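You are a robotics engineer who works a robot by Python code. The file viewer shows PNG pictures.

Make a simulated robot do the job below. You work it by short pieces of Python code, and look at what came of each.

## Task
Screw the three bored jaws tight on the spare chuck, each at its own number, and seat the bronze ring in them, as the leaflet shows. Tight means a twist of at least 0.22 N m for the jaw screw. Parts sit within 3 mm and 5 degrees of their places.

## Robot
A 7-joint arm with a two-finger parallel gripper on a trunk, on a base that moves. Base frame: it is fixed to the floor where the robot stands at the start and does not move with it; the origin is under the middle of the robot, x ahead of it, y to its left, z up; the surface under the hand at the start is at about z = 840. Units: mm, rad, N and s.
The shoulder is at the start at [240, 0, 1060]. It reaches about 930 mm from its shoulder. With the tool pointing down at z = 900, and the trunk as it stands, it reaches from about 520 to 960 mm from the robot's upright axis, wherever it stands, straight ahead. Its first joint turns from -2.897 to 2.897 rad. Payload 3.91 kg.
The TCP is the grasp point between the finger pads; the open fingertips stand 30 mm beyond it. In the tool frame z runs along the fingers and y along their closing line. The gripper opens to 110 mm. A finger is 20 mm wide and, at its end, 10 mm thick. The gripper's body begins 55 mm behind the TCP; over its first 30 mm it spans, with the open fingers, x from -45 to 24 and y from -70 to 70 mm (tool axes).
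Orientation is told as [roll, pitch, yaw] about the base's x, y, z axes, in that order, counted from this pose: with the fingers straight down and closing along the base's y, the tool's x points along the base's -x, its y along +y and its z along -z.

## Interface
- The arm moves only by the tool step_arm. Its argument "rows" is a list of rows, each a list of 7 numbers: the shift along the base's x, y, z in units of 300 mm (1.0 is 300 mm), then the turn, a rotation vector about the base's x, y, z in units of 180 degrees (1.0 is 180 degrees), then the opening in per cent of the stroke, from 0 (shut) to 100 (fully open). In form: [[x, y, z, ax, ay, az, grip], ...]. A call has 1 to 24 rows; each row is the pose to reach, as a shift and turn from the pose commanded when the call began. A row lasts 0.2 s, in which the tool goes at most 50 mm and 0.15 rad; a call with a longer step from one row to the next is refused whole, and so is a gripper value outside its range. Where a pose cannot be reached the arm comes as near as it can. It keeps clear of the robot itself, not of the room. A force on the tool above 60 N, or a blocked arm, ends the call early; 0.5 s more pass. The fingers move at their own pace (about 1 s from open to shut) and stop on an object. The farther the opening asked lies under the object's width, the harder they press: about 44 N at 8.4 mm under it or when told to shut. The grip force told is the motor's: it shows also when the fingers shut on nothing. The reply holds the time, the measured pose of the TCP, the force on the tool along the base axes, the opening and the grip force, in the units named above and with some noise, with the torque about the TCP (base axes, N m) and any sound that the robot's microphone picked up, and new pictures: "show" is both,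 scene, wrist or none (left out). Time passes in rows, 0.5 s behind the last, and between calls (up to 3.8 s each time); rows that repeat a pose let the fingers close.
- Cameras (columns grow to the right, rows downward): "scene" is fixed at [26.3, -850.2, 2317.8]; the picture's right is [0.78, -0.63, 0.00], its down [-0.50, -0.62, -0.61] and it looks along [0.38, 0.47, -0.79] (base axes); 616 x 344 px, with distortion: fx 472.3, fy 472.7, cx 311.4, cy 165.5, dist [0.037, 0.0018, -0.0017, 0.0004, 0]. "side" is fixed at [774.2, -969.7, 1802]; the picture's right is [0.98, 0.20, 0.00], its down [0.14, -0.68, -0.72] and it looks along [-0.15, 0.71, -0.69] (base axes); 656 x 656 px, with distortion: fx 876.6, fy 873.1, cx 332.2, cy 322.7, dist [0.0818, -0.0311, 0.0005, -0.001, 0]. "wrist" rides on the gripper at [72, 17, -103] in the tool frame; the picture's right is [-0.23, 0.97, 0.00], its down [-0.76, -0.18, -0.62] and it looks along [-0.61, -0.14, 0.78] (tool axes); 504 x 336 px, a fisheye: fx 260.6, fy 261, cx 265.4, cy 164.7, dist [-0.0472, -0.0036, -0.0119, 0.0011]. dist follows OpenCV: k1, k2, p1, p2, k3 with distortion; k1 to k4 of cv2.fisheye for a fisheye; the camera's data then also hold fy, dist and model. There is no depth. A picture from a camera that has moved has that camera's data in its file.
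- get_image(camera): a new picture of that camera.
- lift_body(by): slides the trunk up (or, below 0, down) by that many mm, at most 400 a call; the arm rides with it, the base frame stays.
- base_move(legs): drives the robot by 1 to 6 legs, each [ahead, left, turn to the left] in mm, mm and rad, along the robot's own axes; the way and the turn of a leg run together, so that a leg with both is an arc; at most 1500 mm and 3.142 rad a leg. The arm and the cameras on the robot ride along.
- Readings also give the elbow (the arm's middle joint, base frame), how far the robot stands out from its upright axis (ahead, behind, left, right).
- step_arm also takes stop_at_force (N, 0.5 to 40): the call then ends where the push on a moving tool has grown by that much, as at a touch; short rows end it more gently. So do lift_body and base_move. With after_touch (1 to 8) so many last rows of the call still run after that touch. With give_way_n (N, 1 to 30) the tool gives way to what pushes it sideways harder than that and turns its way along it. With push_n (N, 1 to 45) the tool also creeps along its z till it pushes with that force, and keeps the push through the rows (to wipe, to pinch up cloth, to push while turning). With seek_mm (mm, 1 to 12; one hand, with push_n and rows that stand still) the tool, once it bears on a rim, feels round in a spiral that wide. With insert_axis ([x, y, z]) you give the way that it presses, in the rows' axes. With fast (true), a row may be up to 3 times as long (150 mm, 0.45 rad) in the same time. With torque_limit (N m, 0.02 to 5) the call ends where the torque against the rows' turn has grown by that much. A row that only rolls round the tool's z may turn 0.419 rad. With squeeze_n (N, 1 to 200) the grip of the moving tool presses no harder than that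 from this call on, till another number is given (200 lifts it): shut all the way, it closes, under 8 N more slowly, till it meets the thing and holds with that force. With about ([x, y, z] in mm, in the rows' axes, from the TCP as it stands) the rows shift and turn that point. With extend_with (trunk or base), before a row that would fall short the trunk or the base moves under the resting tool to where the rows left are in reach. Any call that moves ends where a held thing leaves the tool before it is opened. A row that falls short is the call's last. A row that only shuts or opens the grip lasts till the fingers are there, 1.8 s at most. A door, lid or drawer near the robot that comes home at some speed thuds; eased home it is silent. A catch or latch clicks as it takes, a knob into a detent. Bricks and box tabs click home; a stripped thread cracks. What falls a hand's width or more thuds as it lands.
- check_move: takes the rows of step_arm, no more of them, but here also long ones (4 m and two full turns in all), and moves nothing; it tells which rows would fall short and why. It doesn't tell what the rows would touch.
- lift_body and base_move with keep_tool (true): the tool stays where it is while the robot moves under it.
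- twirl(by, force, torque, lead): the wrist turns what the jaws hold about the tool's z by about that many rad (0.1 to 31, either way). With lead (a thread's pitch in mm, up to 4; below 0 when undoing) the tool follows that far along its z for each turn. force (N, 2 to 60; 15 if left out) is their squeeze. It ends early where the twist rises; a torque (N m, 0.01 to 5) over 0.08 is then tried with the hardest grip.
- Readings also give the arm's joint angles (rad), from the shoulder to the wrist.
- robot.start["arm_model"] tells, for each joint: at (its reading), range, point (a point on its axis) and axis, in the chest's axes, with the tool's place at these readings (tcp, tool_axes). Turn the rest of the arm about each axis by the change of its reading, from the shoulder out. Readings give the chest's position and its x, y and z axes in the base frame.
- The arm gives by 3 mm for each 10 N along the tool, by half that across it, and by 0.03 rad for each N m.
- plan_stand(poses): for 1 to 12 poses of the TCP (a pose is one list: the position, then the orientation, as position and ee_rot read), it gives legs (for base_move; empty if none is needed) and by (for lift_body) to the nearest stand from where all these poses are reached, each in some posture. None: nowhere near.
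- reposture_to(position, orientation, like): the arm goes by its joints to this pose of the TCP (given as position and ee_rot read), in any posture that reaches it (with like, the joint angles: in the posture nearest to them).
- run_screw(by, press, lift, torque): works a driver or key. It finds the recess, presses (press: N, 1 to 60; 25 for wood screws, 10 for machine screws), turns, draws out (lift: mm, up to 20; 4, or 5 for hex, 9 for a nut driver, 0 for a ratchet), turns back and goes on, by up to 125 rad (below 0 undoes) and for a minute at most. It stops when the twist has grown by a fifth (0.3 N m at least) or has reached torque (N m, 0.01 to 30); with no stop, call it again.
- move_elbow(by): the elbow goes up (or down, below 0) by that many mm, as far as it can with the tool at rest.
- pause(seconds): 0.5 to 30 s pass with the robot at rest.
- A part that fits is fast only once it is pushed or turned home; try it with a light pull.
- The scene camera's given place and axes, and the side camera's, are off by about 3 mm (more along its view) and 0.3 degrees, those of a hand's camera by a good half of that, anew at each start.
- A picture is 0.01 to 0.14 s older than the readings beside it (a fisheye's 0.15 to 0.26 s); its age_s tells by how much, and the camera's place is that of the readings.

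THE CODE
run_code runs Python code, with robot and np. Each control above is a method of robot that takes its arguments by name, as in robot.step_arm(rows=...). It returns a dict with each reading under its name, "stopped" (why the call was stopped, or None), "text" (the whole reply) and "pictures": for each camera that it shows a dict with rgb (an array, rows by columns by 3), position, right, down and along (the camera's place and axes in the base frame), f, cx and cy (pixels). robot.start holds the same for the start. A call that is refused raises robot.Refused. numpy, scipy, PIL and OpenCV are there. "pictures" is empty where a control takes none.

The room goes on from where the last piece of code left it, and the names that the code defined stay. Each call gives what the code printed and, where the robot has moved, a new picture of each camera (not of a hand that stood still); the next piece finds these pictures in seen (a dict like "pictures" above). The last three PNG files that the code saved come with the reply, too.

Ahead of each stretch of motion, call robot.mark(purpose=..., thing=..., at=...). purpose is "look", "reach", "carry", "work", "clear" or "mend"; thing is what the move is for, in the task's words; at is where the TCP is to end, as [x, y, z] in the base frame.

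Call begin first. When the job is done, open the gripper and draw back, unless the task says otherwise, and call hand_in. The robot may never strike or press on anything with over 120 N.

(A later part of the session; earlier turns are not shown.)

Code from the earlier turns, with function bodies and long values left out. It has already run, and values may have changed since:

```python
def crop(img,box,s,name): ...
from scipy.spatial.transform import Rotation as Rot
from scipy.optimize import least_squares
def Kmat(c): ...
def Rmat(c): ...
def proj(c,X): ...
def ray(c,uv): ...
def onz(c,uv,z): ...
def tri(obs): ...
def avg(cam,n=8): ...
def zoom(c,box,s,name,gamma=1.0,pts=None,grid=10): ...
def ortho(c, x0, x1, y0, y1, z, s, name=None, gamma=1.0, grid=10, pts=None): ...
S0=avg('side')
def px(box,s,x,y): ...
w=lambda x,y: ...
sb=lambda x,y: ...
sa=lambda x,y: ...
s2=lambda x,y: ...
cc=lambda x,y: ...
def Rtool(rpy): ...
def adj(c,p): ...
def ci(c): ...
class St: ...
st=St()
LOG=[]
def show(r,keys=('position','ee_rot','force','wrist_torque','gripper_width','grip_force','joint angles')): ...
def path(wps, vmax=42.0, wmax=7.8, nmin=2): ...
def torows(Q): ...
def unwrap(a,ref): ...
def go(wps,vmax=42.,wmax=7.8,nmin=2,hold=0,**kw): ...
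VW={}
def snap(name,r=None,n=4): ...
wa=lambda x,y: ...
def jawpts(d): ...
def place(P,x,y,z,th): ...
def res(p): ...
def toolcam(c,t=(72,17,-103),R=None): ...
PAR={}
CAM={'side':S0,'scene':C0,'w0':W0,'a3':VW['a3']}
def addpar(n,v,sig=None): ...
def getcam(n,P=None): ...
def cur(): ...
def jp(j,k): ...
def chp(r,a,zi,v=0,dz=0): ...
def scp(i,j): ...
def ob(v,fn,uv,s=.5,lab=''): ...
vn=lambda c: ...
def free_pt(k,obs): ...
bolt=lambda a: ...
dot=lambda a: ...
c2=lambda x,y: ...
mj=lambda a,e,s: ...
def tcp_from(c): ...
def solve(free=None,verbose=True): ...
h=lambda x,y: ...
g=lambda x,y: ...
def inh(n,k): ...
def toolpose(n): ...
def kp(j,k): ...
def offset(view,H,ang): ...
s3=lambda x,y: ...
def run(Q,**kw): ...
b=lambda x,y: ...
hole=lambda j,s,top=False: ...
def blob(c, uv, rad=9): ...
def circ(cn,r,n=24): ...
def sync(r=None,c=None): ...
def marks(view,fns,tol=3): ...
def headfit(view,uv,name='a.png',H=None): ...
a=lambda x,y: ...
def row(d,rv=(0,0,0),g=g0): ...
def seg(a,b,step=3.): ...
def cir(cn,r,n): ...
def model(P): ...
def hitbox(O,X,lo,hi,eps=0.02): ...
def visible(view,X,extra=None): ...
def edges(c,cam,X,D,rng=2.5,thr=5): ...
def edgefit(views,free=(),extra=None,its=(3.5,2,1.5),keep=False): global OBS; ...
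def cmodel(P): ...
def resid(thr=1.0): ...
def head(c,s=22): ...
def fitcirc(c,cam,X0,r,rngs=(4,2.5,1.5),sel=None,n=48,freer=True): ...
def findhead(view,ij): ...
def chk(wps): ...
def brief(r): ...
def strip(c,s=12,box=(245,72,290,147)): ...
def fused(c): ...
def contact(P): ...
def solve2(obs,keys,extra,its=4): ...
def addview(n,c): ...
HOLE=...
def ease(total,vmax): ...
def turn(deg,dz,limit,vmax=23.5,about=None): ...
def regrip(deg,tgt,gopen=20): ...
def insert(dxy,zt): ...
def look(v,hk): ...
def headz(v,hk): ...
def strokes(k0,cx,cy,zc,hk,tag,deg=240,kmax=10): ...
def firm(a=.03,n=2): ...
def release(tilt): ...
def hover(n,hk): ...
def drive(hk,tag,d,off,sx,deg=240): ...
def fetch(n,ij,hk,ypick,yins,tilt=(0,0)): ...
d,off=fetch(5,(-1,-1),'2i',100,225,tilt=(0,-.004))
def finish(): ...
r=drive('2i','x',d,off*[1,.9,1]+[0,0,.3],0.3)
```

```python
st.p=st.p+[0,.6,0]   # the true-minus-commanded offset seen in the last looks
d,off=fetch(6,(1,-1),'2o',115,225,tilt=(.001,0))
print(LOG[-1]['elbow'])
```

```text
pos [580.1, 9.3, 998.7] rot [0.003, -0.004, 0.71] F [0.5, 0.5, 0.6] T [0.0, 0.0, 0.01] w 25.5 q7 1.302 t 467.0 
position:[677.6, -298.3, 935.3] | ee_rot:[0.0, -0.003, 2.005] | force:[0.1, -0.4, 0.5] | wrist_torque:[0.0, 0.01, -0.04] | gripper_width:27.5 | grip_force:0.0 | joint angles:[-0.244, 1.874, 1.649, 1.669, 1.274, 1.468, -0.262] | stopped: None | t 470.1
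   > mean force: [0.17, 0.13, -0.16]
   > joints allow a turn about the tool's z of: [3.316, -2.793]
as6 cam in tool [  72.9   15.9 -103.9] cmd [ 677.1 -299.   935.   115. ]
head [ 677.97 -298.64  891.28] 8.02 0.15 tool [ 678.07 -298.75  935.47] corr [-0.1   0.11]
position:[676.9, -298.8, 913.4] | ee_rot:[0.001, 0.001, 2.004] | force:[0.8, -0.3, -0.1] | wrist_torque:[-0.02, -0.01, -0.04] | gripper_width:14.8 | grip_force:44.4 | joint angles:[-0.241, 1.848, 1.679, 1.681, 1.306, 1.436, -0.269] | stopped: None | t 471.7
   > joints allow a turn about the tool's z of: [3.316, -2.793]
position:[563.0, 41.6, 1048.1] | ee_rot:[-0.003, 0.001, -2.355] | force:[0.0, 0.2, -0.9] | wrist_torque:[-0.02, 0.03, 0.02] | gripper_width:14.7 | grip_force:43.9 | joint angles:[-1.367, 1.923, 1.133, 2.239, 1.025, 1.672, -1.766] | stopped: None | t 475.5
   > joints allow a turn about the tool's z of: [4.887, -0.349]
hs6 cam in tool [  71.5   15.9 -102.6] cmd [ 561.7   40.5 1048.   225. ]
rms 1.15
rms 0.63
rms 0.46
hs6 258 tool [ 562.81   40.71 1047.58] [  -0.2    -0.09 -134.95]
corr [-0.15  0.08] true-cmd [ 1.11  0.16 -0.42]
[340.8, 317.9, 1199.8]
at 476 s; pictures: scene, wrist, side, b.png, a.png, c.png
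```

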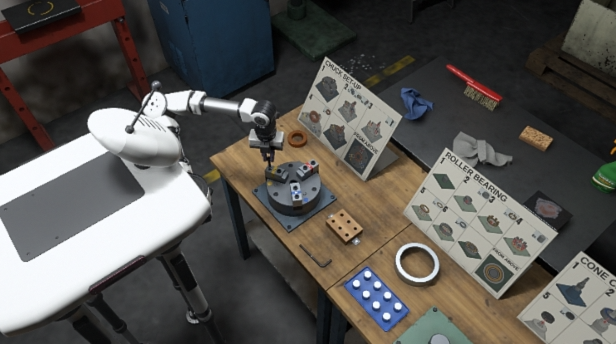

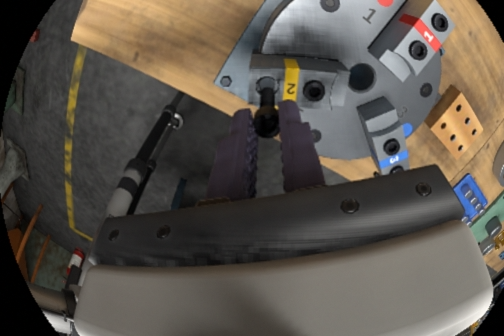

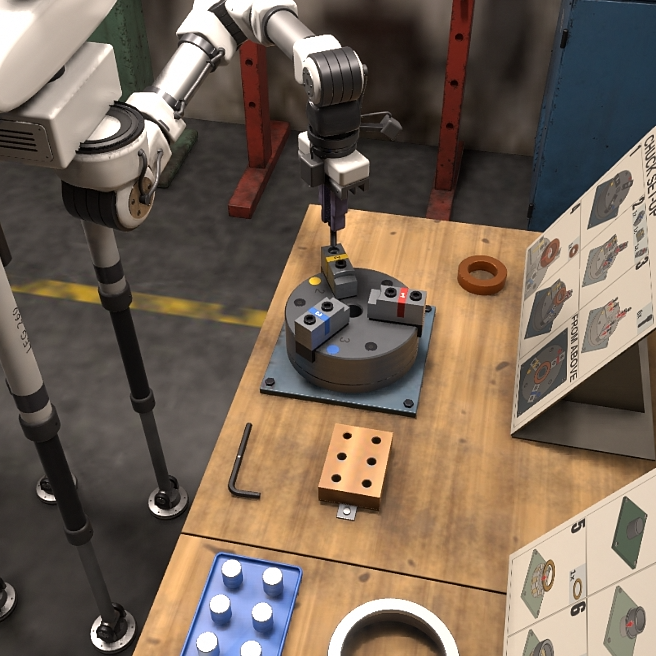

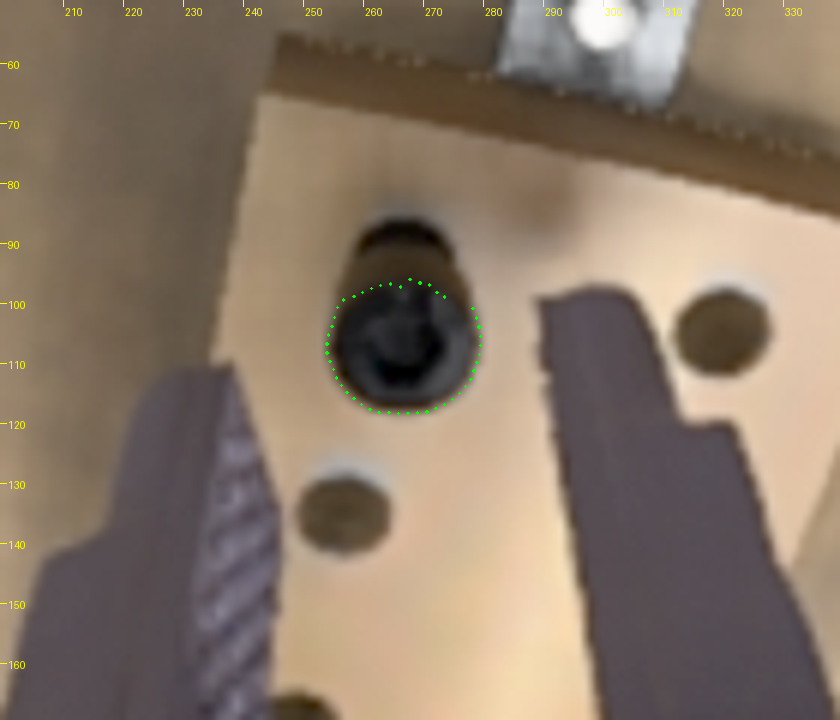

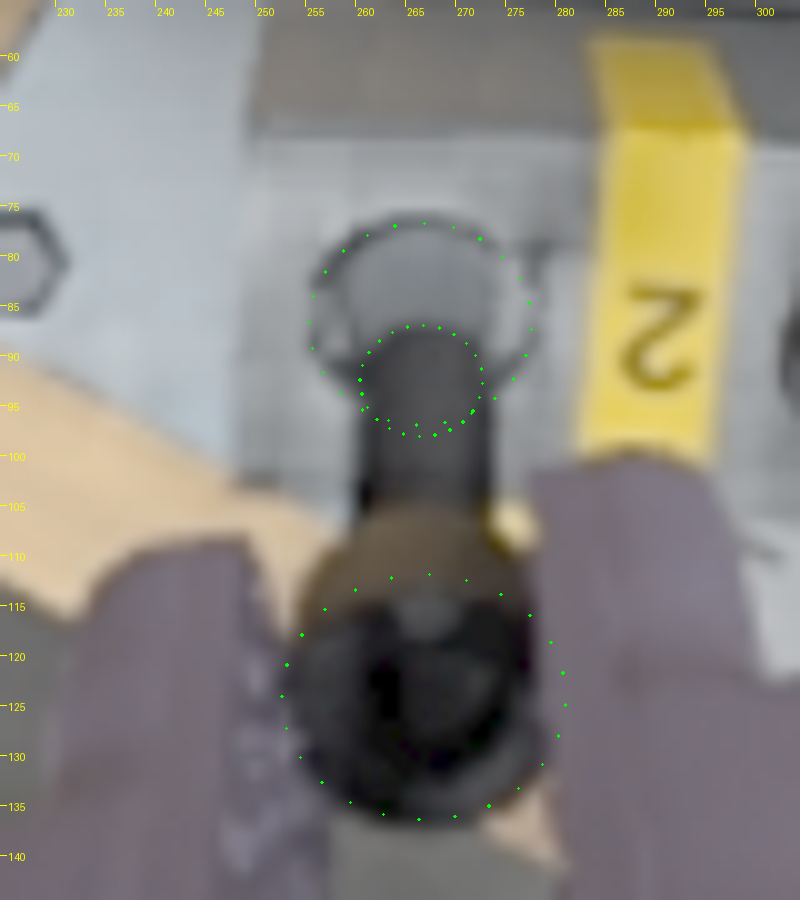

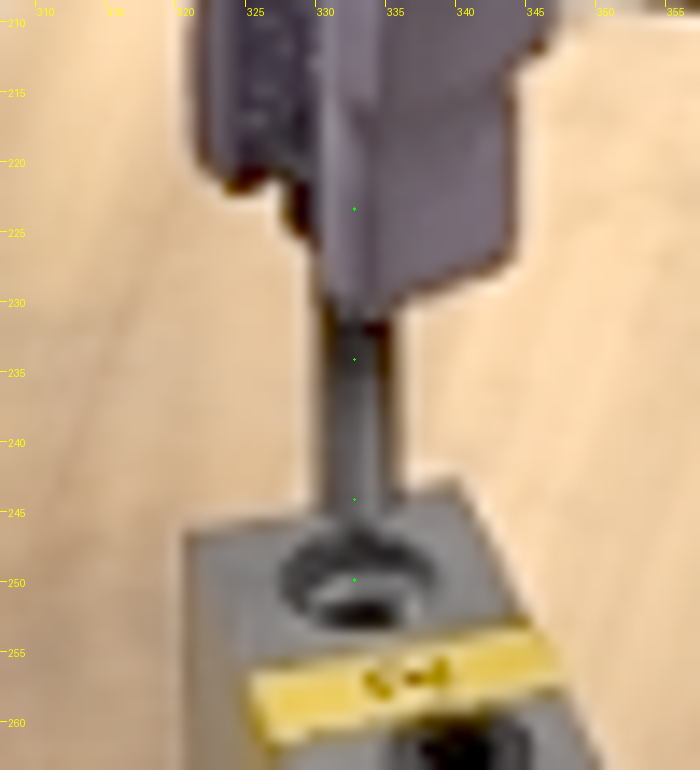

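```python
_regrip=regrip
def regrip(deg,tgt,gopen=20):
    r=_regrip(deg,tgt,gopen)
    assert not r['stopped'] and abs(unwrap(np.degrees(r['ee_rot'][2]),st.yaw)-st.yaw)<2 and 12<r['gripper_width']<17, r['text']
    return r
r=drive('2o','y',d,off+[0,0,.4],0.)
if r['stopped'] and 'torque' in r['stopped']:
    T,tilt=finish(); print('held twist',T,tilt)
    look('yend','2o'); zoom(VW['yend'],(215,75,315,175),9,'a.png',0.6,grid=10)
```

```text
position:[562.4, 40.7, 999.4] | ee_rot:[-0.003, -0.001, -2.356] | force:[0.6, -0.2, 0.9] | wrist_torque:[0.0, 0.03, 0.0] | gripper_width:14.7 | grip_force:43.9 | joint angles:[-1.367, 1.88, 1.241, 2.309, 1.124, 1.597, -1.784] | stopped: None | t 478.6
   > joints allow a turn about the tool's z of: [4.887, -0.698]
   pos [562.9, 40.7, 999.8] rot [-0.005, -0.002, -0.26] F [3.0, -1.4, 2.2] T [-0.06, 0.01, 0.0] w 14.7 q7 2.349 t 481.4 
   pos [562.5, 40.7, 1000.6] rot [0.006, 0.0, -2.351] F [1.4, -2.3, 0.2] T [-0.07, -0.04, -0.02] w 14.7 q7 -1.766 t 486.1 
   y2 true-cmd [1.06 0.32 0.24] off hole [-0.05  0.16] z 999.36 head proud 10.2
   pos [562.3, 41.6, 999.3] rot [-0.003, 0.002, -0.261] F [3.5, -1.7, 0.4] T [-0.07, -0.11, 0.01] w 14.7 q7 2.342 t 488.9 
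   pos [561.9, 41.0, 998.9] rot [0.006, -0.002, -2.351] F [2.4, -3.1, -1.2] T [-0.05, -0.04, 0.02] w 14.8 q7 -1.77 t 492.8 
   y3 true-cmd [ 0.47  1.24 -0.04] off hole [-0.63  1.04] z 998.97 head proud 8.9
   pos [562.4, 40.1, 998.8] rot [0.0, 0.002, -0.261] F [2.3, -1.2, 0.3] T [-0.12, -0.1, 0.01] w 14.7 q7 2.34 t 495.6 
   pos [562.6, 39.3, 1001.0] rot [0.004, 0.0, -2.354] F [1.8, -0.8, 0.8] T [0.01, -0.02, -0.01] w 14.7 q7 -1.77 t 499.9 
   y4 true-cmd [0.73 0.41 0.31] off hole [-0.21 -0.05] z 999.37 head proud 7.8
   pos [563.0, 39.4, 1000.7] rot [-0.001, -0.001, -0.263] F [2.5, -2.3, 2.7] T [-0.06, -0.09, 0.01] w 13.1 q7 2.351 t 502.7 
   pos [562.8, 41.4, 999.8] rot [0.004, -0.001, -2.356] F [0.2, -1.0, 1.3] T [-0.01, -0.03, 0.05] w 13.1 q7 -1.773 t 507.4 
   y5 true-cmd [1.18 0.99 0.38] off hole [0.29 0.54] z 999.33 head proud 6.9
   pos [562.3, 41.2, 998.7] rot [-0.004, 0.002, -0.27] F [-1.6, -2.6, -0.4] T [-0.11, 0.01, 0.0] w 13.1 q7 2.368 t 510.4 
   pos [562.4, 40.9, 999.0] rot [0.002, 0.002, -2.351] F [1.3, -1.9, 0.0] T [-0.08, -0.1, 0.02] w 13.1 q7 -1.778 t 514.5 
   y6 true-cmd [0.78 0.54 0.27] off hole [-0.18 -0.04] z 998.73 head proud 5.9
   pos [563.4, 41.3, 998.1] rot [0.0, 0.0, -0.265] F [1.5, -2.9, 1.1] T [0.01, -0.01, 0.0] w 13.1 q7 2.363 t 517.3 
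   pos [563.0, 41.3, 998.4] rot [0.005, 0.001, -2.353] F [1.8, -0.3, 0.0] T [-0.04, -0.03, -0.02] w 13.1 q7 -1.784 t 521.6 
   y7 true-cmd [ 0.67  0.67 -0.04] off hole [-0.25  0.09] z 997.96 head proud 4.8
   pos [562.3, 40.0, 998.0] rot [-0.002, 0.0, 0.529] F [-0.8, -0.2, -0.4] T [0.07, 0.02, 0.1] w 13.6 q7 1.564 t 524.2 stopped in row 11: the torque grew by the amount asked; the commanded pose is now the measured one
   pos [562.5, 40.2, 997.9] rot [0.001, 0.0, 0.417] F [-0.8, 0.6, 0.6] T [0.02, -0.01, 0.39] w 13.9 q7 1.669 t 525.3 
held twist 0.39 [-0.002  0.   ]
   yend true-cmd [0.41 0.4  0.17] off hole [-0.51 -0.17] z 997.88 head proud 3.8
at 525 s; pictures: scene, wrist, side, a.png
```

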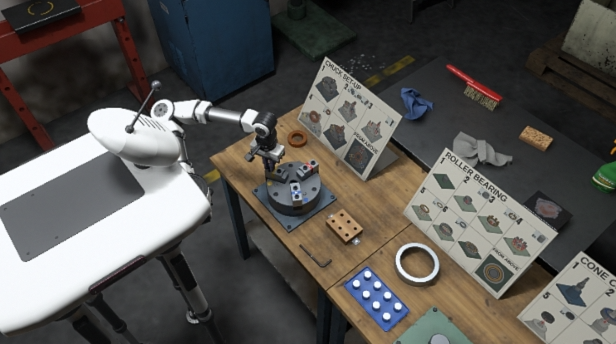

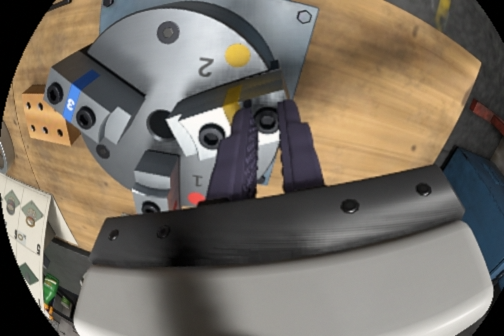

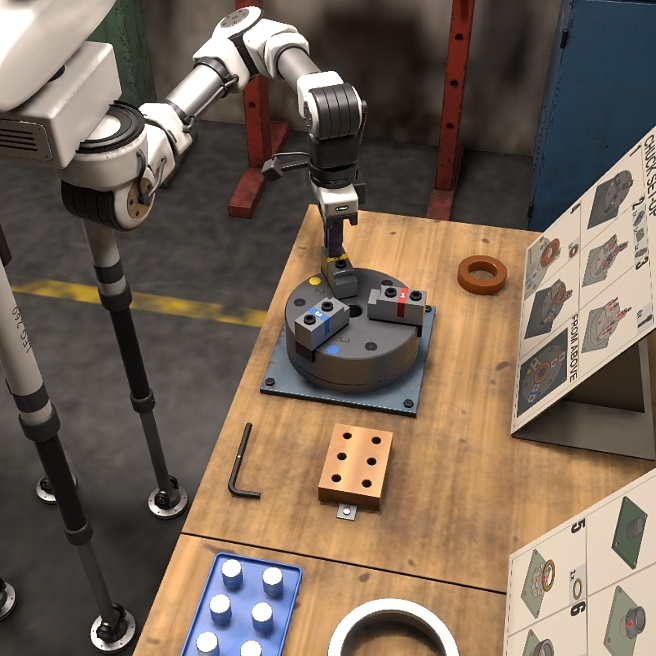

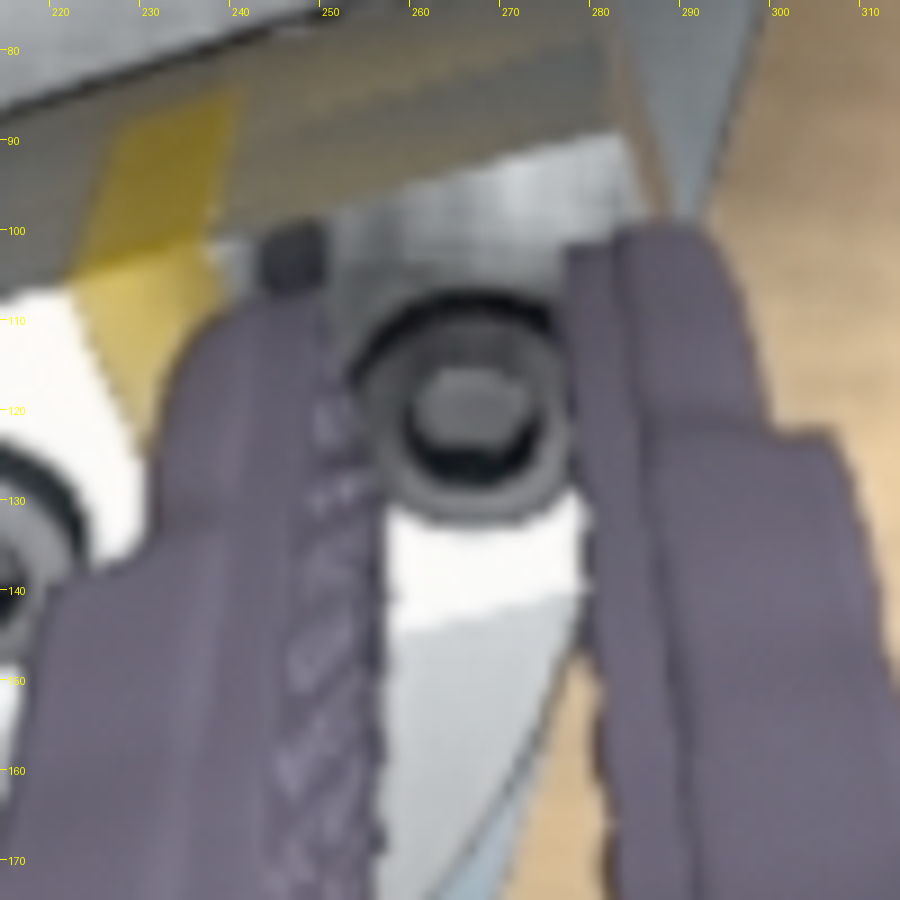

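```python
S5=avg('side',8); sd=getcam('side')
addpar('ring',[787,157,858,40,23.5])
def ringedges(P):
    x,y,z,ro,ri=P['ring']; return cir([x,y,z],ro,48),cir([x,y,z],ri,32),cir([x,y,P['tab'][0]],ro,48)
def ringfit(views,rngs=(4,2.5,1.5),free=(0,1,2,3,4)):
    for rng in rngs:
        P=cur(); E=ringedges(P); obs=[]
        for img,cam in views:
            for i,(X,D) in enumerate(E):
                e,good=edges(img,cam,X,D,rng,thr=3); n=X-[P['ring'][0],P['ring'][1],0]; n[:,2]=0; v=cam['position']-X; v[:,2]=0
                f=(n*v).sum(1)/np.linalg.norm(n,axis=1)/np.linalg.norm(v,axis=1)
                if i==0: good&=f<-.1
                if i==2: good&=f>.3
                if i==1: good&=f>.2
                good&=(e[:,1]>3)
                obs.append((cam,i,e,good))
        def res(q):
            P=cur(); r_=P['ring'].copy(); r_[list(free)]=q; P['ring']=r_; E=ringedges(P)
            return np.concatenate([((proj(cam,E[i][0])-e[:,:2])*e[:,2:]).sum(1)[g]/.4 for cam,i,e,g in obs])
        o=least_squares(res,P['ring'][list(free)],loss='cauchy'); PAR['ring'][0][list(free)]=o.x
    print('ring',PAR['ring'][0].round(2),np.median(np.abs(o.fun))*.4)
x=onz(sd,s2(526,453),857)[0]; print(x); PAR['ring'][0][:2]=x[:2]
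ringfit([(S5,sd)]); ringfit([(S5,sd),(CAM['s2'],getcam('s2')),(CAM['h1'],getcam('h1')),(CAM['s1'],getcam('s1')),(CAM['h2'],getcam('h2'))])
E=ringedges(cur()); pts=np.concatenate([e[0] for e in E])
zoom(S5,(450,245,515,302),12,'a.png',.8,pts=proj(sd,pts)); zoom(CAM['s1'],(410,90,490,180),9,'b.png',.8,pts=proj(getcam('s1'),pts))
print(PAR['tab'][0],PAR['ch'][0],PAR['jd'][0])
```

```text
[788.05971651 172.29135455 857.        ]
ring [788.11 171.35 857.8   40.01  24.03] 0.08767028392483155
ring [789.52 171.64 858.97  39.67  24.46] 0.19652505198571213
[837.83560912] [607.91817053 -38.1274875   -0.09770705 924.47064074 928.82667181] [32.33691402 38.59368434 32.09290431 48.2163579  34.6291807  10.18796331  5.02930711]
at 525 s; pictures: a.png, b.png
```

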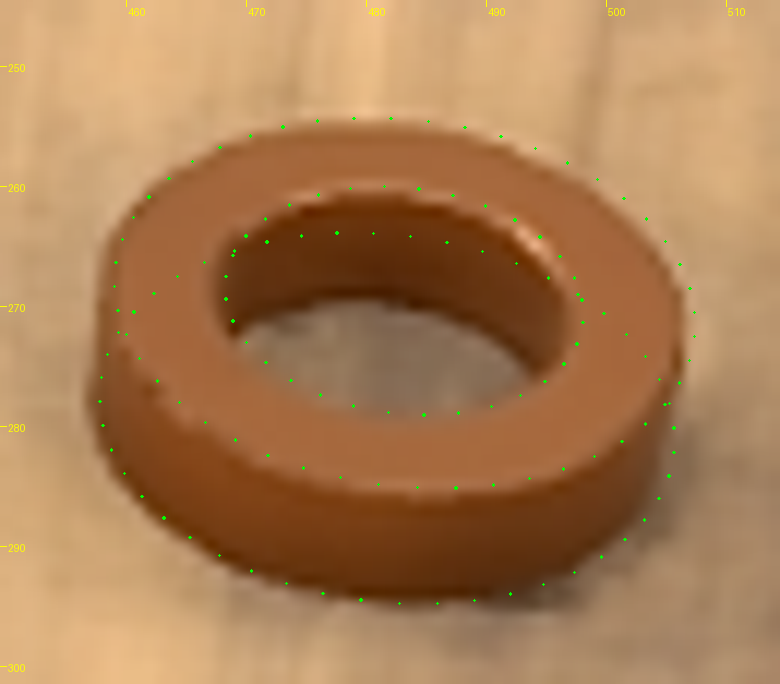

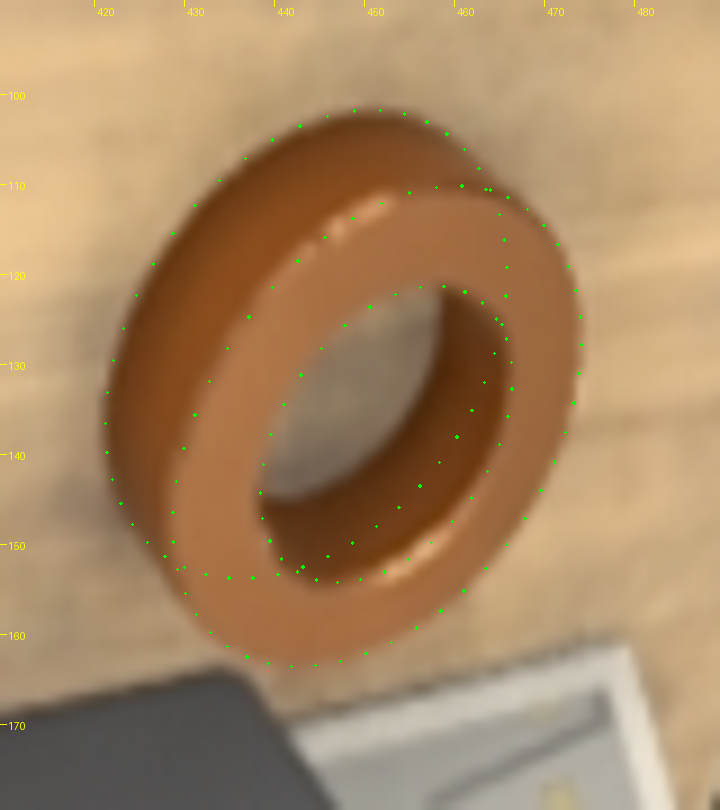

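```python
robot.mark(purpose='clear',thing='jaw screw',at=[562,41,1015])
x,y=st.p[:2]; y0=st.yaw
release((-.001,0))
robot.mark(purpose='reach',thing='bronze ring',at=[789,171.5,880])
r=go([(x,y,1012,y0-1,35),(620,80,1028,y0*.7,70),(755,155,990,y0*.15,90),(788.5,171.3,925,0,90)],vmax=38)
r=robot.pause(seconds=.5); LOG.append(r); brief(r)
c=snap('ar',n=6); addview('ar',c)
ringfit([(c,getcam('ar'))],free=(0,1,3,4)); p,Rt=toolpose('ar'); print(p,PAR['ring'][0][:2]-p[:2])
E=ringedges(cur()); pts=np.concatenate([e[0] for e in E])
zoom(c,(150,10,390,190),5,'a.png',.8,pts=proj(getcam('ar'),pts))
S6=avg('side',8); zoom(S6,(280,235,440,370),7,'b.png',0.6)
```

```text
pos [562.5, 40.1, 997.9] rot [-0.001, 0.0, 0.401] F [0.5, 0.0, -0.1] T [0.0, -0.02, 0.02] w 25.0 q7 1.682 t 525.9 
position:[790.0, 171.3, 926.2] | ee_rot:[0.001, 0.002, -0.008] | force:[0.0, -0.3, -0.4] | wrist_torque:[0.01, -0.02, -0.01] | gripper_width:98.5 | grip_force:0.0 | joint angles:[-1.045, 1.688, 1.517, 1.473, 1.457, 1.637, 2.714] | stopped: None | t 528.5
   > joints allow a turn about the tool's z of: [0.175, -5.76]
   pos [789.8, 171.4, 926.5] rot [-0.001, 0.0, -0.007] F [0.27, -0.12, 0.16] T [-0.01, -0.01, -0.02] w 98.5 q7 2.712 t 529.0 
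ar cam in tool [  72.6   17.3 -102.1] cmd [788.5 171.3 925.    0. ]
ring [788.31 168.77 858.97  40.    24.94] 0.14807028752282256
[789.2222673  171.45414862 925.73450772] [-0.91284328 -2.68275535]
at 529 s; pictures: scene, wrist, side, a.png, b.png
```

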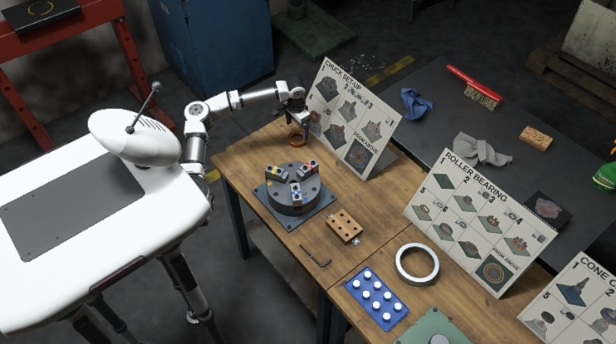

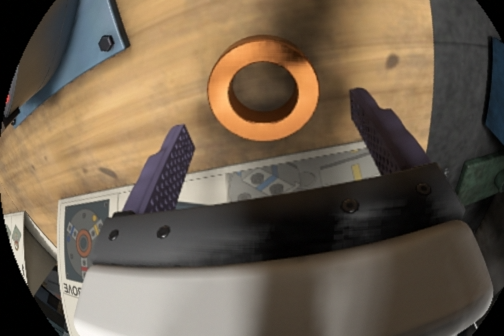

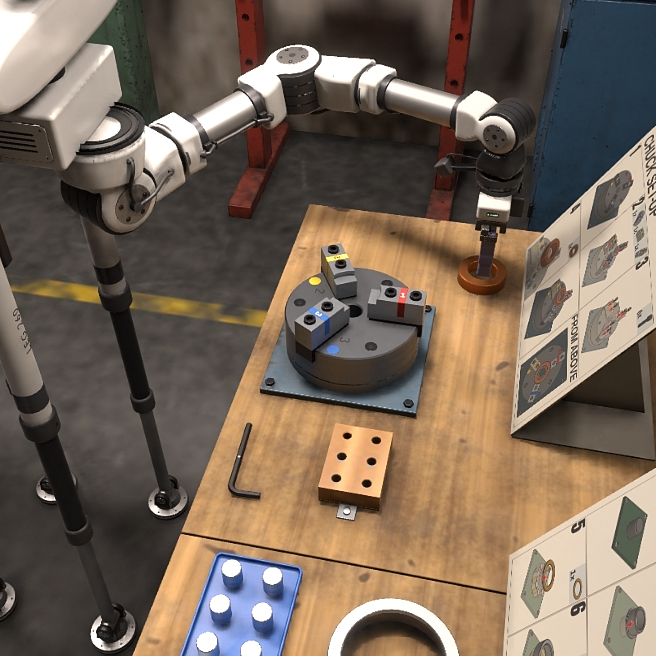

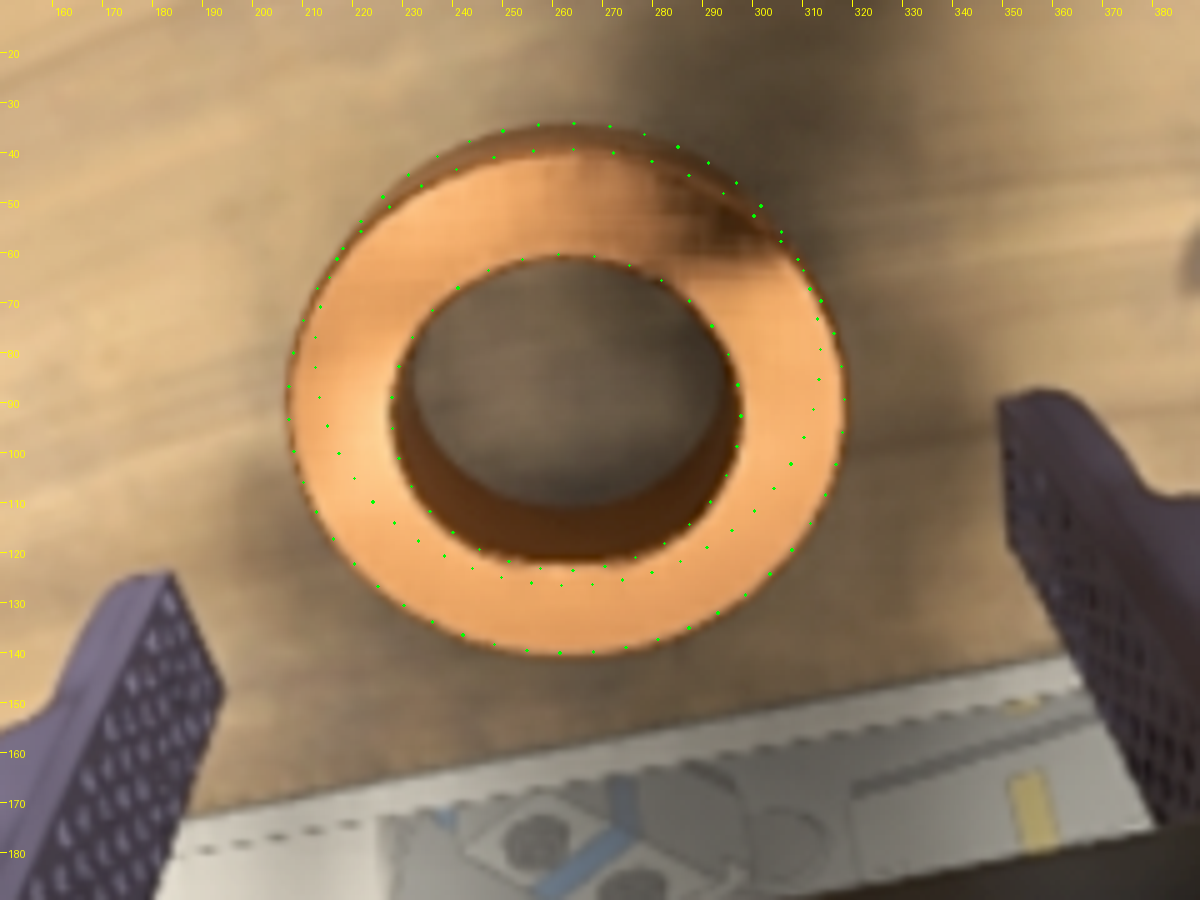

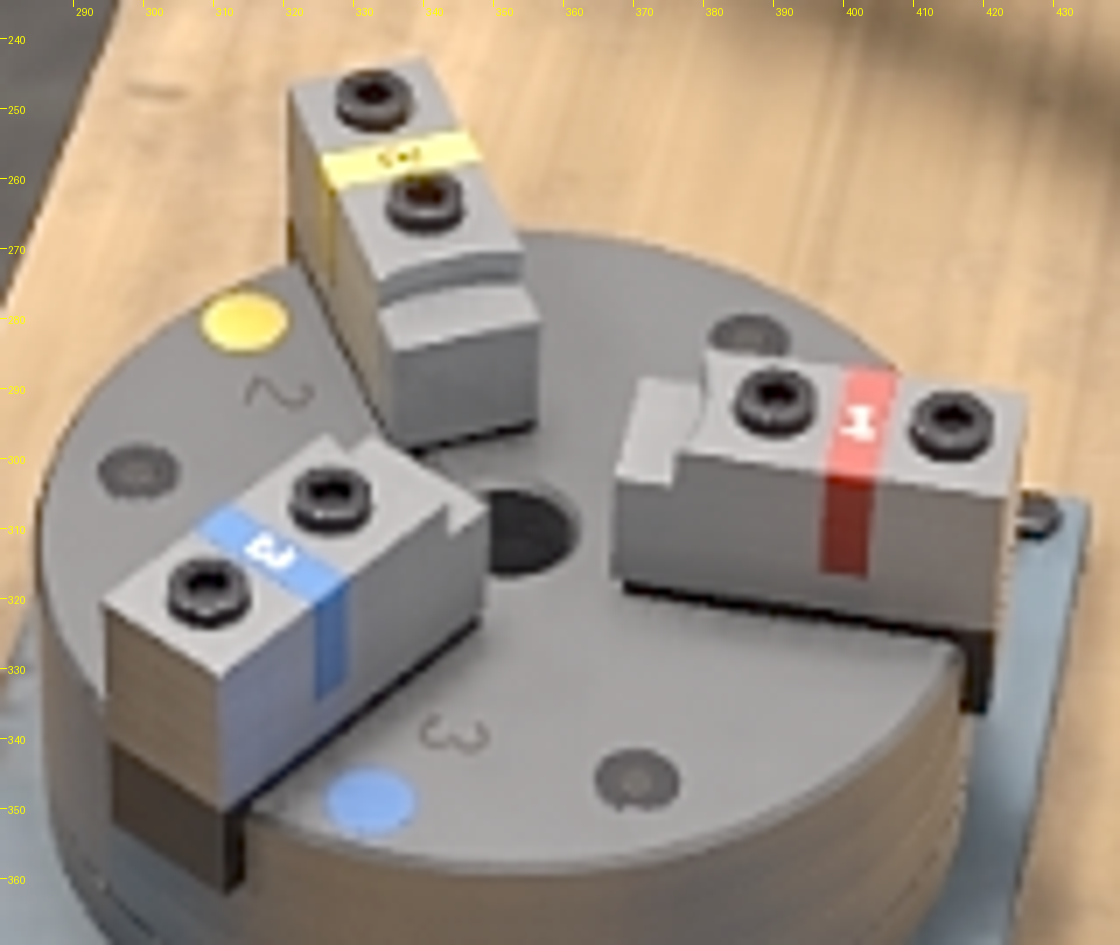

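```python
x,y=st.p[0]-.9,st.p[1]-2.7
Q=path([(x,y,879.8,0.3,84)],vmax=20); r=run(np.r_[Q,[[x,y,879.8,0.3,0]]])
assert 76<r['gripper_width']<82
c=snap('gr')
robot.mark(purpose='carry',thing='bronze ring',at=[608,-38,1000])
r=go([(x,y,915,.3,0),(x-22,y-25,1000,.3,0),(680,45,1045,.3,0),(625,-18,1040,.3,0),(607.2,-38.3,1022,.3,0)],vmax=32)
r=robot.pause(seconds=.5); LOG.append(r); brief(r)
c=snap('hr',n=8); addview('hr',c); new=edgefit(['hr'],extra=([-42,-42,20],[42,42,45]))
zoom(c,(110,0,430,200),4,'a.png',.8,pts=new[0][2][:,:2],grid=20)
```

```text
position:[788.1, 168.4, 879.5] | ee_rot:[-0.001, 0.002, -0.005] | force:[-1.5, -0.6, 0.6] | wrist_torque:[0.02, 0.06, 0.01] | gripper_width:79.6 | grip_force:43.9 | joint angles:[-1.049, 1.632, 1.571, 1.501, 1.508, 1.576, 2.695] | stopped: None | t 531.6
   > joints allow a turn about the tool's z of: [0.175, -5.934]
gr cam in tool [  71.6   17.  -104.8] cmd [787.6 168.6 879.8   0.3]
position:[608.2, -38.1, 1021.9] | ee_rot:[0.0, 0.004, -0.003] | force:[-0.4, -0.1, -6.3] | wrist_torque:[-0.02, -0.01, -0.01] | gripper_width:79.6 | grip_force:44.0 | joint angles:[-1.058, 1.902, 1.255, 2.143, 1.121, 1.641, 1.991] | stopped: None | t 535.1
   > joints allow a turn about the tool's z of: [1.047, -5.061]
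   pos [608.2, -37.8, 1021.7] rot [0.0, 0.004, -0.003] F [-0.16, 0.04, -6.04] T [0.01, 0.0, 0.01] w 79.6 q7 1.991 t 535.6 
hr cam in tool [  71.1   17.7 -101.8] cmd [ 607.2  -38.3 1022.     0.3]
rms 1.05
rms 0.67
rms 0.62
hr 138 tool [ 608.    -37.48 1021.17] [ 0.03  0.17 -0.25]
at 536 s; pictures: scene, wrist, side, a.png
```

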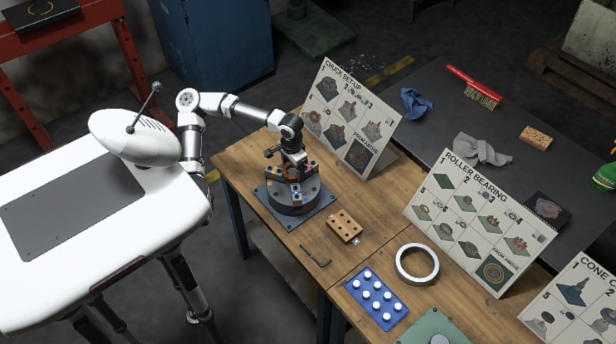

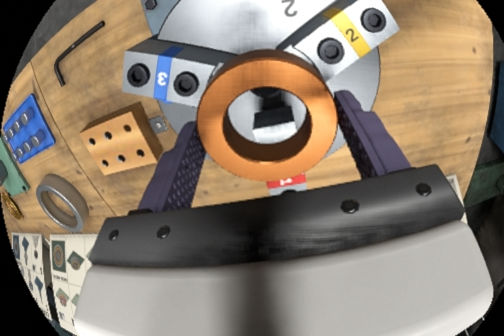

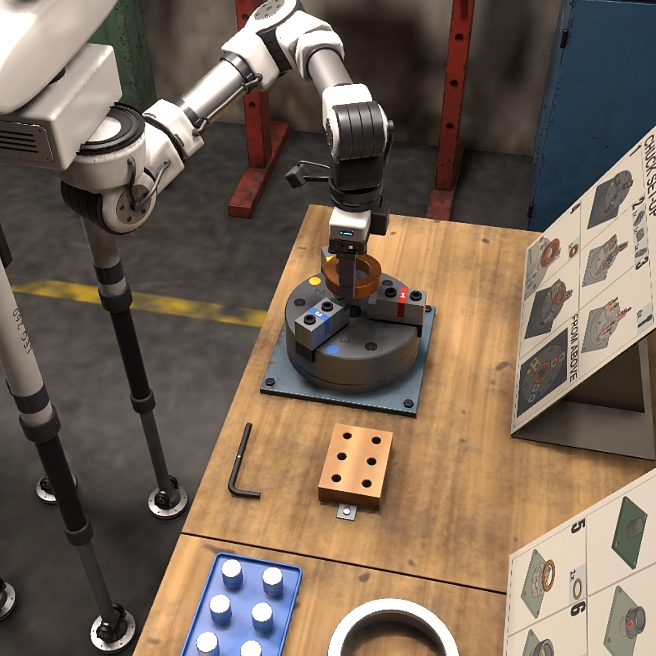

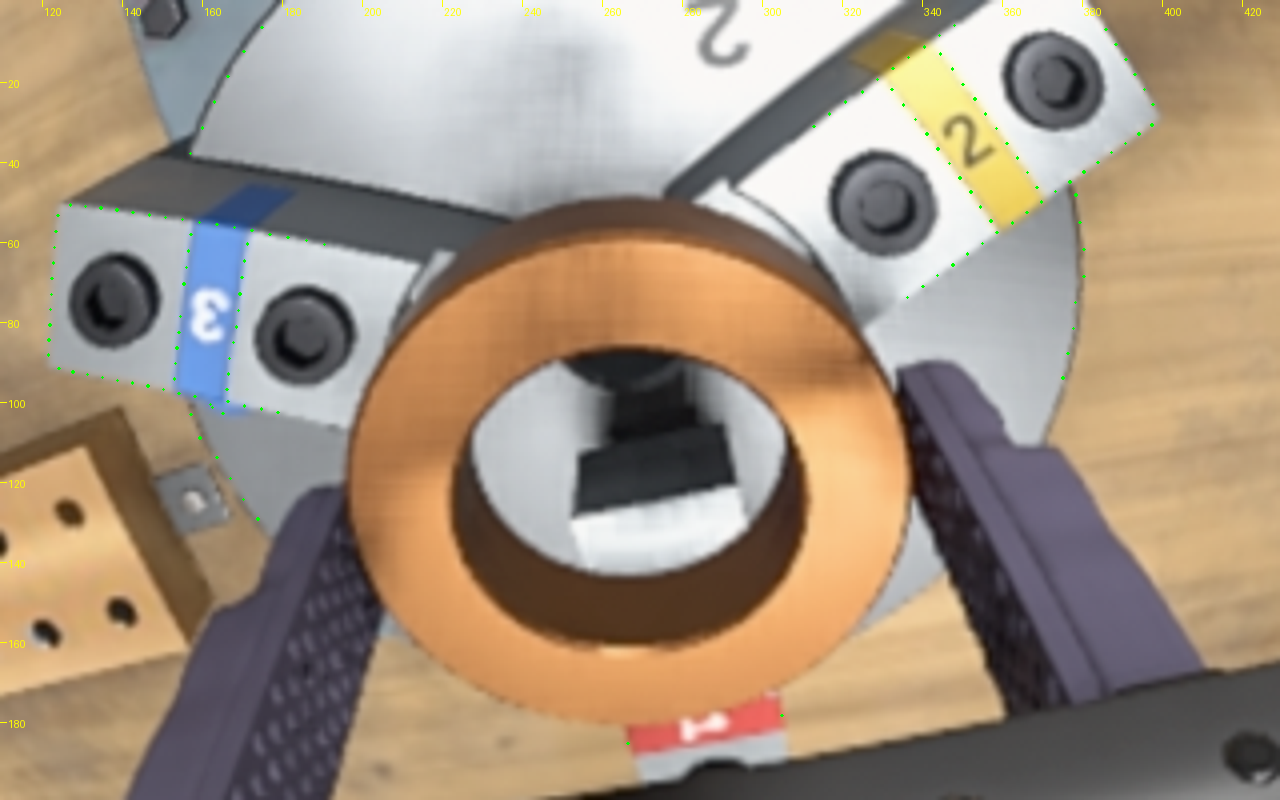

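```python
def ringin(c,q0=(0,0,21.7,0,21,24.2)):
    tc=getcam('tool'); q=np.array(q0,float)
    def E(q):
        R=Rot.from_euler('y',q[3],degrees=True).as_matrix(); out=[]
        for r_,z,n in((40,.7,72),(40,q[4]-.7,72),(q[5],.5,48),(q[5],q[4]-.5,48)):
            X,D=cir([0,0,z],r_,n); out.append((X@R.T+q[:3],D@R.T,X))
        return out
    for rng in(4,2.5,1.5):
        obs=[]
        for i,(X,D,L) in enumerate(E(q)):
            e,g=edges(c,tc,X,D,rng,thr=3); n=L*[1,1,0]; v=(tc['position']-X)*[1,1,0]; f=(n*v).sum(1)/np.linalg.norm(n,axis=1)/np.linalg.norm(v,axis=1)
            g&=[f<-.05,f>.25,f>-.1,f<-.5][i]; obs.append((e,g))
        def res(q): return np.r_[np.concatenate([((proj(tc,X)-e[:,:2])*e[:,2:]).sum(1)[g]/.4 for (X,D,L),(e,g) in zip(E(q),obs)]),(q[4]-20.5)/.7,q[3]/1.]
        o=least_squares(res,q,loss='cauchy'); q=o.x
    print('ring in hand',q.round(2),np.median(np.abs(o.fun))*.4)
    return q,np.concatenate([e[g,:2] for e,g in obs])
qg,_=ringin(VW['gr']); q,pts=ringin(VW['hr'])
p,Rt=toolpose('hr'); rb=p+Rt@(q[:3]+Rot.from_euler('y',q[3],degrees=True).apply([0,0,q[4]]))
P=cur(); ledge=P['ch'][4]+P['jd'][1]-P['jd'][5]
print('ring bottom',rb.round(2),'centre',P['ch'][:2].round(2),np.mean([P[k][:2] for k in('K1','K2','K3')],0).round(2),'ledge',ledge,'true-cmd',p-st.p)
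zoom(VW['hr'],(180,35,355,195),6,'a.png',.8,pts=pts)
```

```text
ring in hand [ 0.37 -0.27 19.69 -1.51 21.29 24.06] 0.17340324032943313
ring in hand [ 0.25  0.01 18.44 -0.39 21.33 24.1 ] 0.19863562329559312
ring bottom [607.79 -37.45 981.4 ] centre [607.92 -38.13] [607.87 -38.18] ledge 957.2323928290299 true-cmd [ 0.8031714   0.82189948 -0.82795753]
at 536 s; pictures: a.png
```

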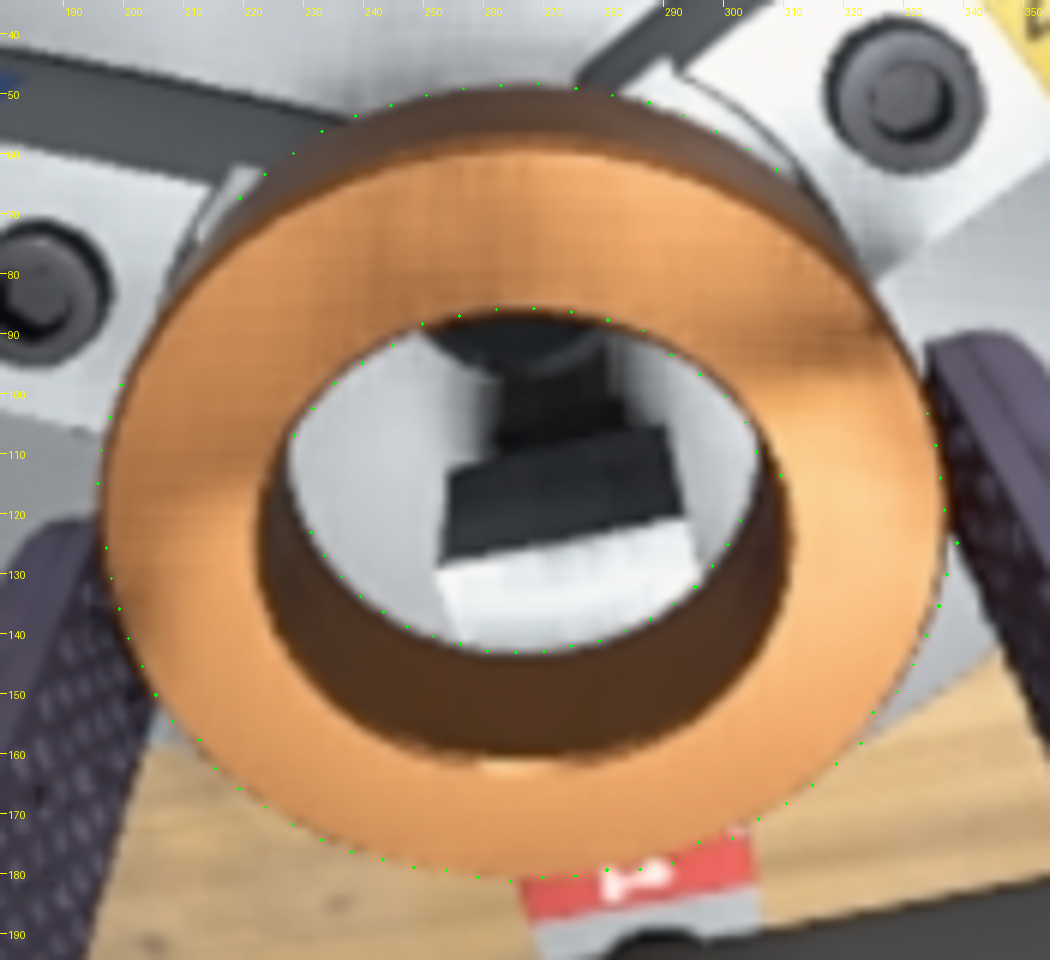

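```python
S7=avg('side',12); sd=getcam('side')
# side camera's own offset on the jaws
X,D=model(cur()); CAM['side']=dict(S0,rgb=S7['rgb']); e,g=edges(S7,sd,X,D,1.5); g&=visible('side',X)&(np.hypot(X[:,0]-608,X[:,1]+38)>62)&~((e[:,1]<290)&(e[:,0]<385))
o=least_squares(lambda t:((proj(sd,X)+t-e[:,:2])*e[:,2:]).sum(1)[g]/.3,[0,0],loss='cauchy'); sh=o.x; print('side shift px',sh,g.sum())
q=np.array([608,-37.5,981.])
for rng in(2.5,1.5):
    def E(q): return [cir(q+[0,0,20.3],40,72),cir(q+[0,0,.7],40,72)]
    obs=[]
    for i,(X,D) in enumerate(E(q)):
        e,g=edges(S7,sd,X,D,rng,thr=3); g&=np.abs(X[:,0]-608)>22
        g&=(X[:,1]>-42) if i==0 else (X[:,1]<-34)
        obs.append((e,g))
    o=least_squares(lambda t:np.concatenate([((proj(sd,X)+sh-e[:,:2])*e[:,2:]).sum(1)[g]/.3 for (X,D),(e,g) in zip(E(np.array([t[0],-37.5,t[1]])),obs)]),[q[0],q[2]],loss='cauchy'); q[[0,2]]=o.x
print(q)
zoom(S7,(310,240,400,320),12,'a.png',.7,pts=np.concatenate([proj(sd,X)+sh for X,D in E(q)]))
```

```text
side shift px [0.09889855 0.16807305] 218
[607.60401036 -37.5        981.86731903]
at 536 s; pictures: a.png
```

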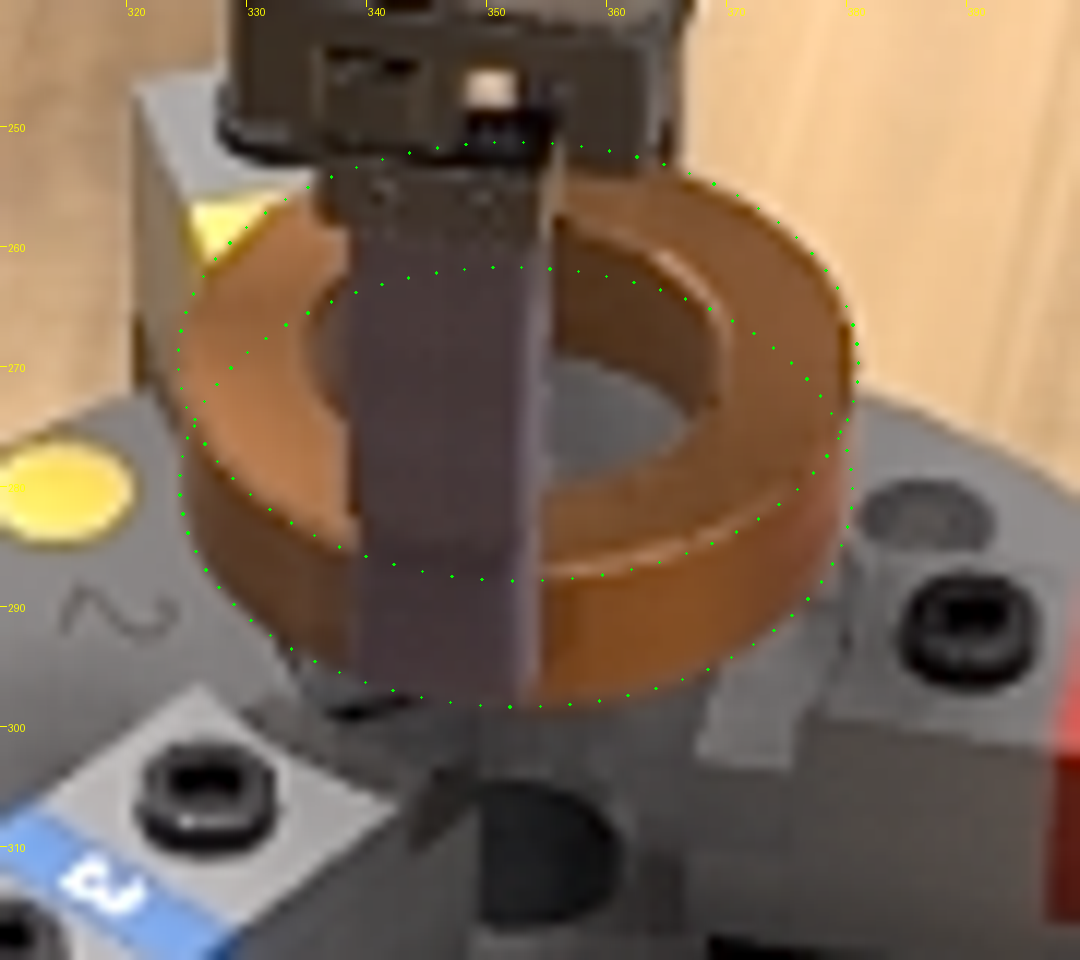

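```python
x,y=st.p[0]+.2,st.p[1]-.65; yw=st.yaw
Q=[[x,y,z,yw,0] for z in [1018,1014,1011,1009]+list(np.arange(1007.5,996,-1.25))]
r=run(Q,stop_at_force=11)
r=robot.pause(seconds=.5); LOG.append(r); brief(r)
c=snap('sr',n=8); addview('sr',c); new=edgefit(['sr'],extra=([-42,-42,17],[42,42,42]))
q,pts=ringin(c,(0,0,18.5,0,21,24.1)); p,Rt=toolpose('sr'); rb=p+Rt@(q[:3]+Rot.from_euler('y',q[3],degrees=True).apply([0,0,q[4]])); print('ring bottom',rb.round(2),ledge)
zoom(c,(130,20,410,200),5,'a.png',.8,grid=20)
S7=avg('side',8); zoom(S7,(300,250,410,340),10,'b.png',.6)
```

```text
position:[608.2, -37.6, 1005.7] | ee_rot:[-0.006, -0.002, -0.002] | force:[-0.9, 0.5, -4.9] | wrist_torque:[0.02, -0.01, 0.04] | gripper_width:79.6 | grip_force:44.0 | joint angles:[-1.059, 1.881, 1.286, 2.166, 1.154, 1.616, 1.983] | stopped: stopped in row 12: the force on the tool changed by as much as was asked; the commanded pose now lies on the row's line, as far along as the tool got | t 538.4
   > joints allow a turn about the tool's z of: [1.047, -5.061]
   > stopped in row 12: the force on the tool changed by as much as was asked; the commanded pose now lies on the row's line, as far along as the tool got
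   pos [608.2, -37.7, 1005.8] rot [-0.006, 0.0, -0.002] F [-0.6, 0.33, -5.58] T [0.02, 0.03, 0.0] w 79.6 q7 1.983 t 538.9 
sr cam in tool [  71.5   16.5 -104.6] cmd [ 607.4  -38.9 1005.7    0.3]
rms 1.21
rms 0.6
rms 0.56
sr 131 tool [ 608.34  -38.36 1005.13] [-0.35 -0.03 -0.27]
ring in hand [ 0.24 -0.19 19.67 -0.88 20.67 24.07] 0.282288693243853
ring bottom [608.43 -38.8  964.79] 957.2323928290299
at 539 s; pictures: scene, wrist, side, a.png, b.png
```

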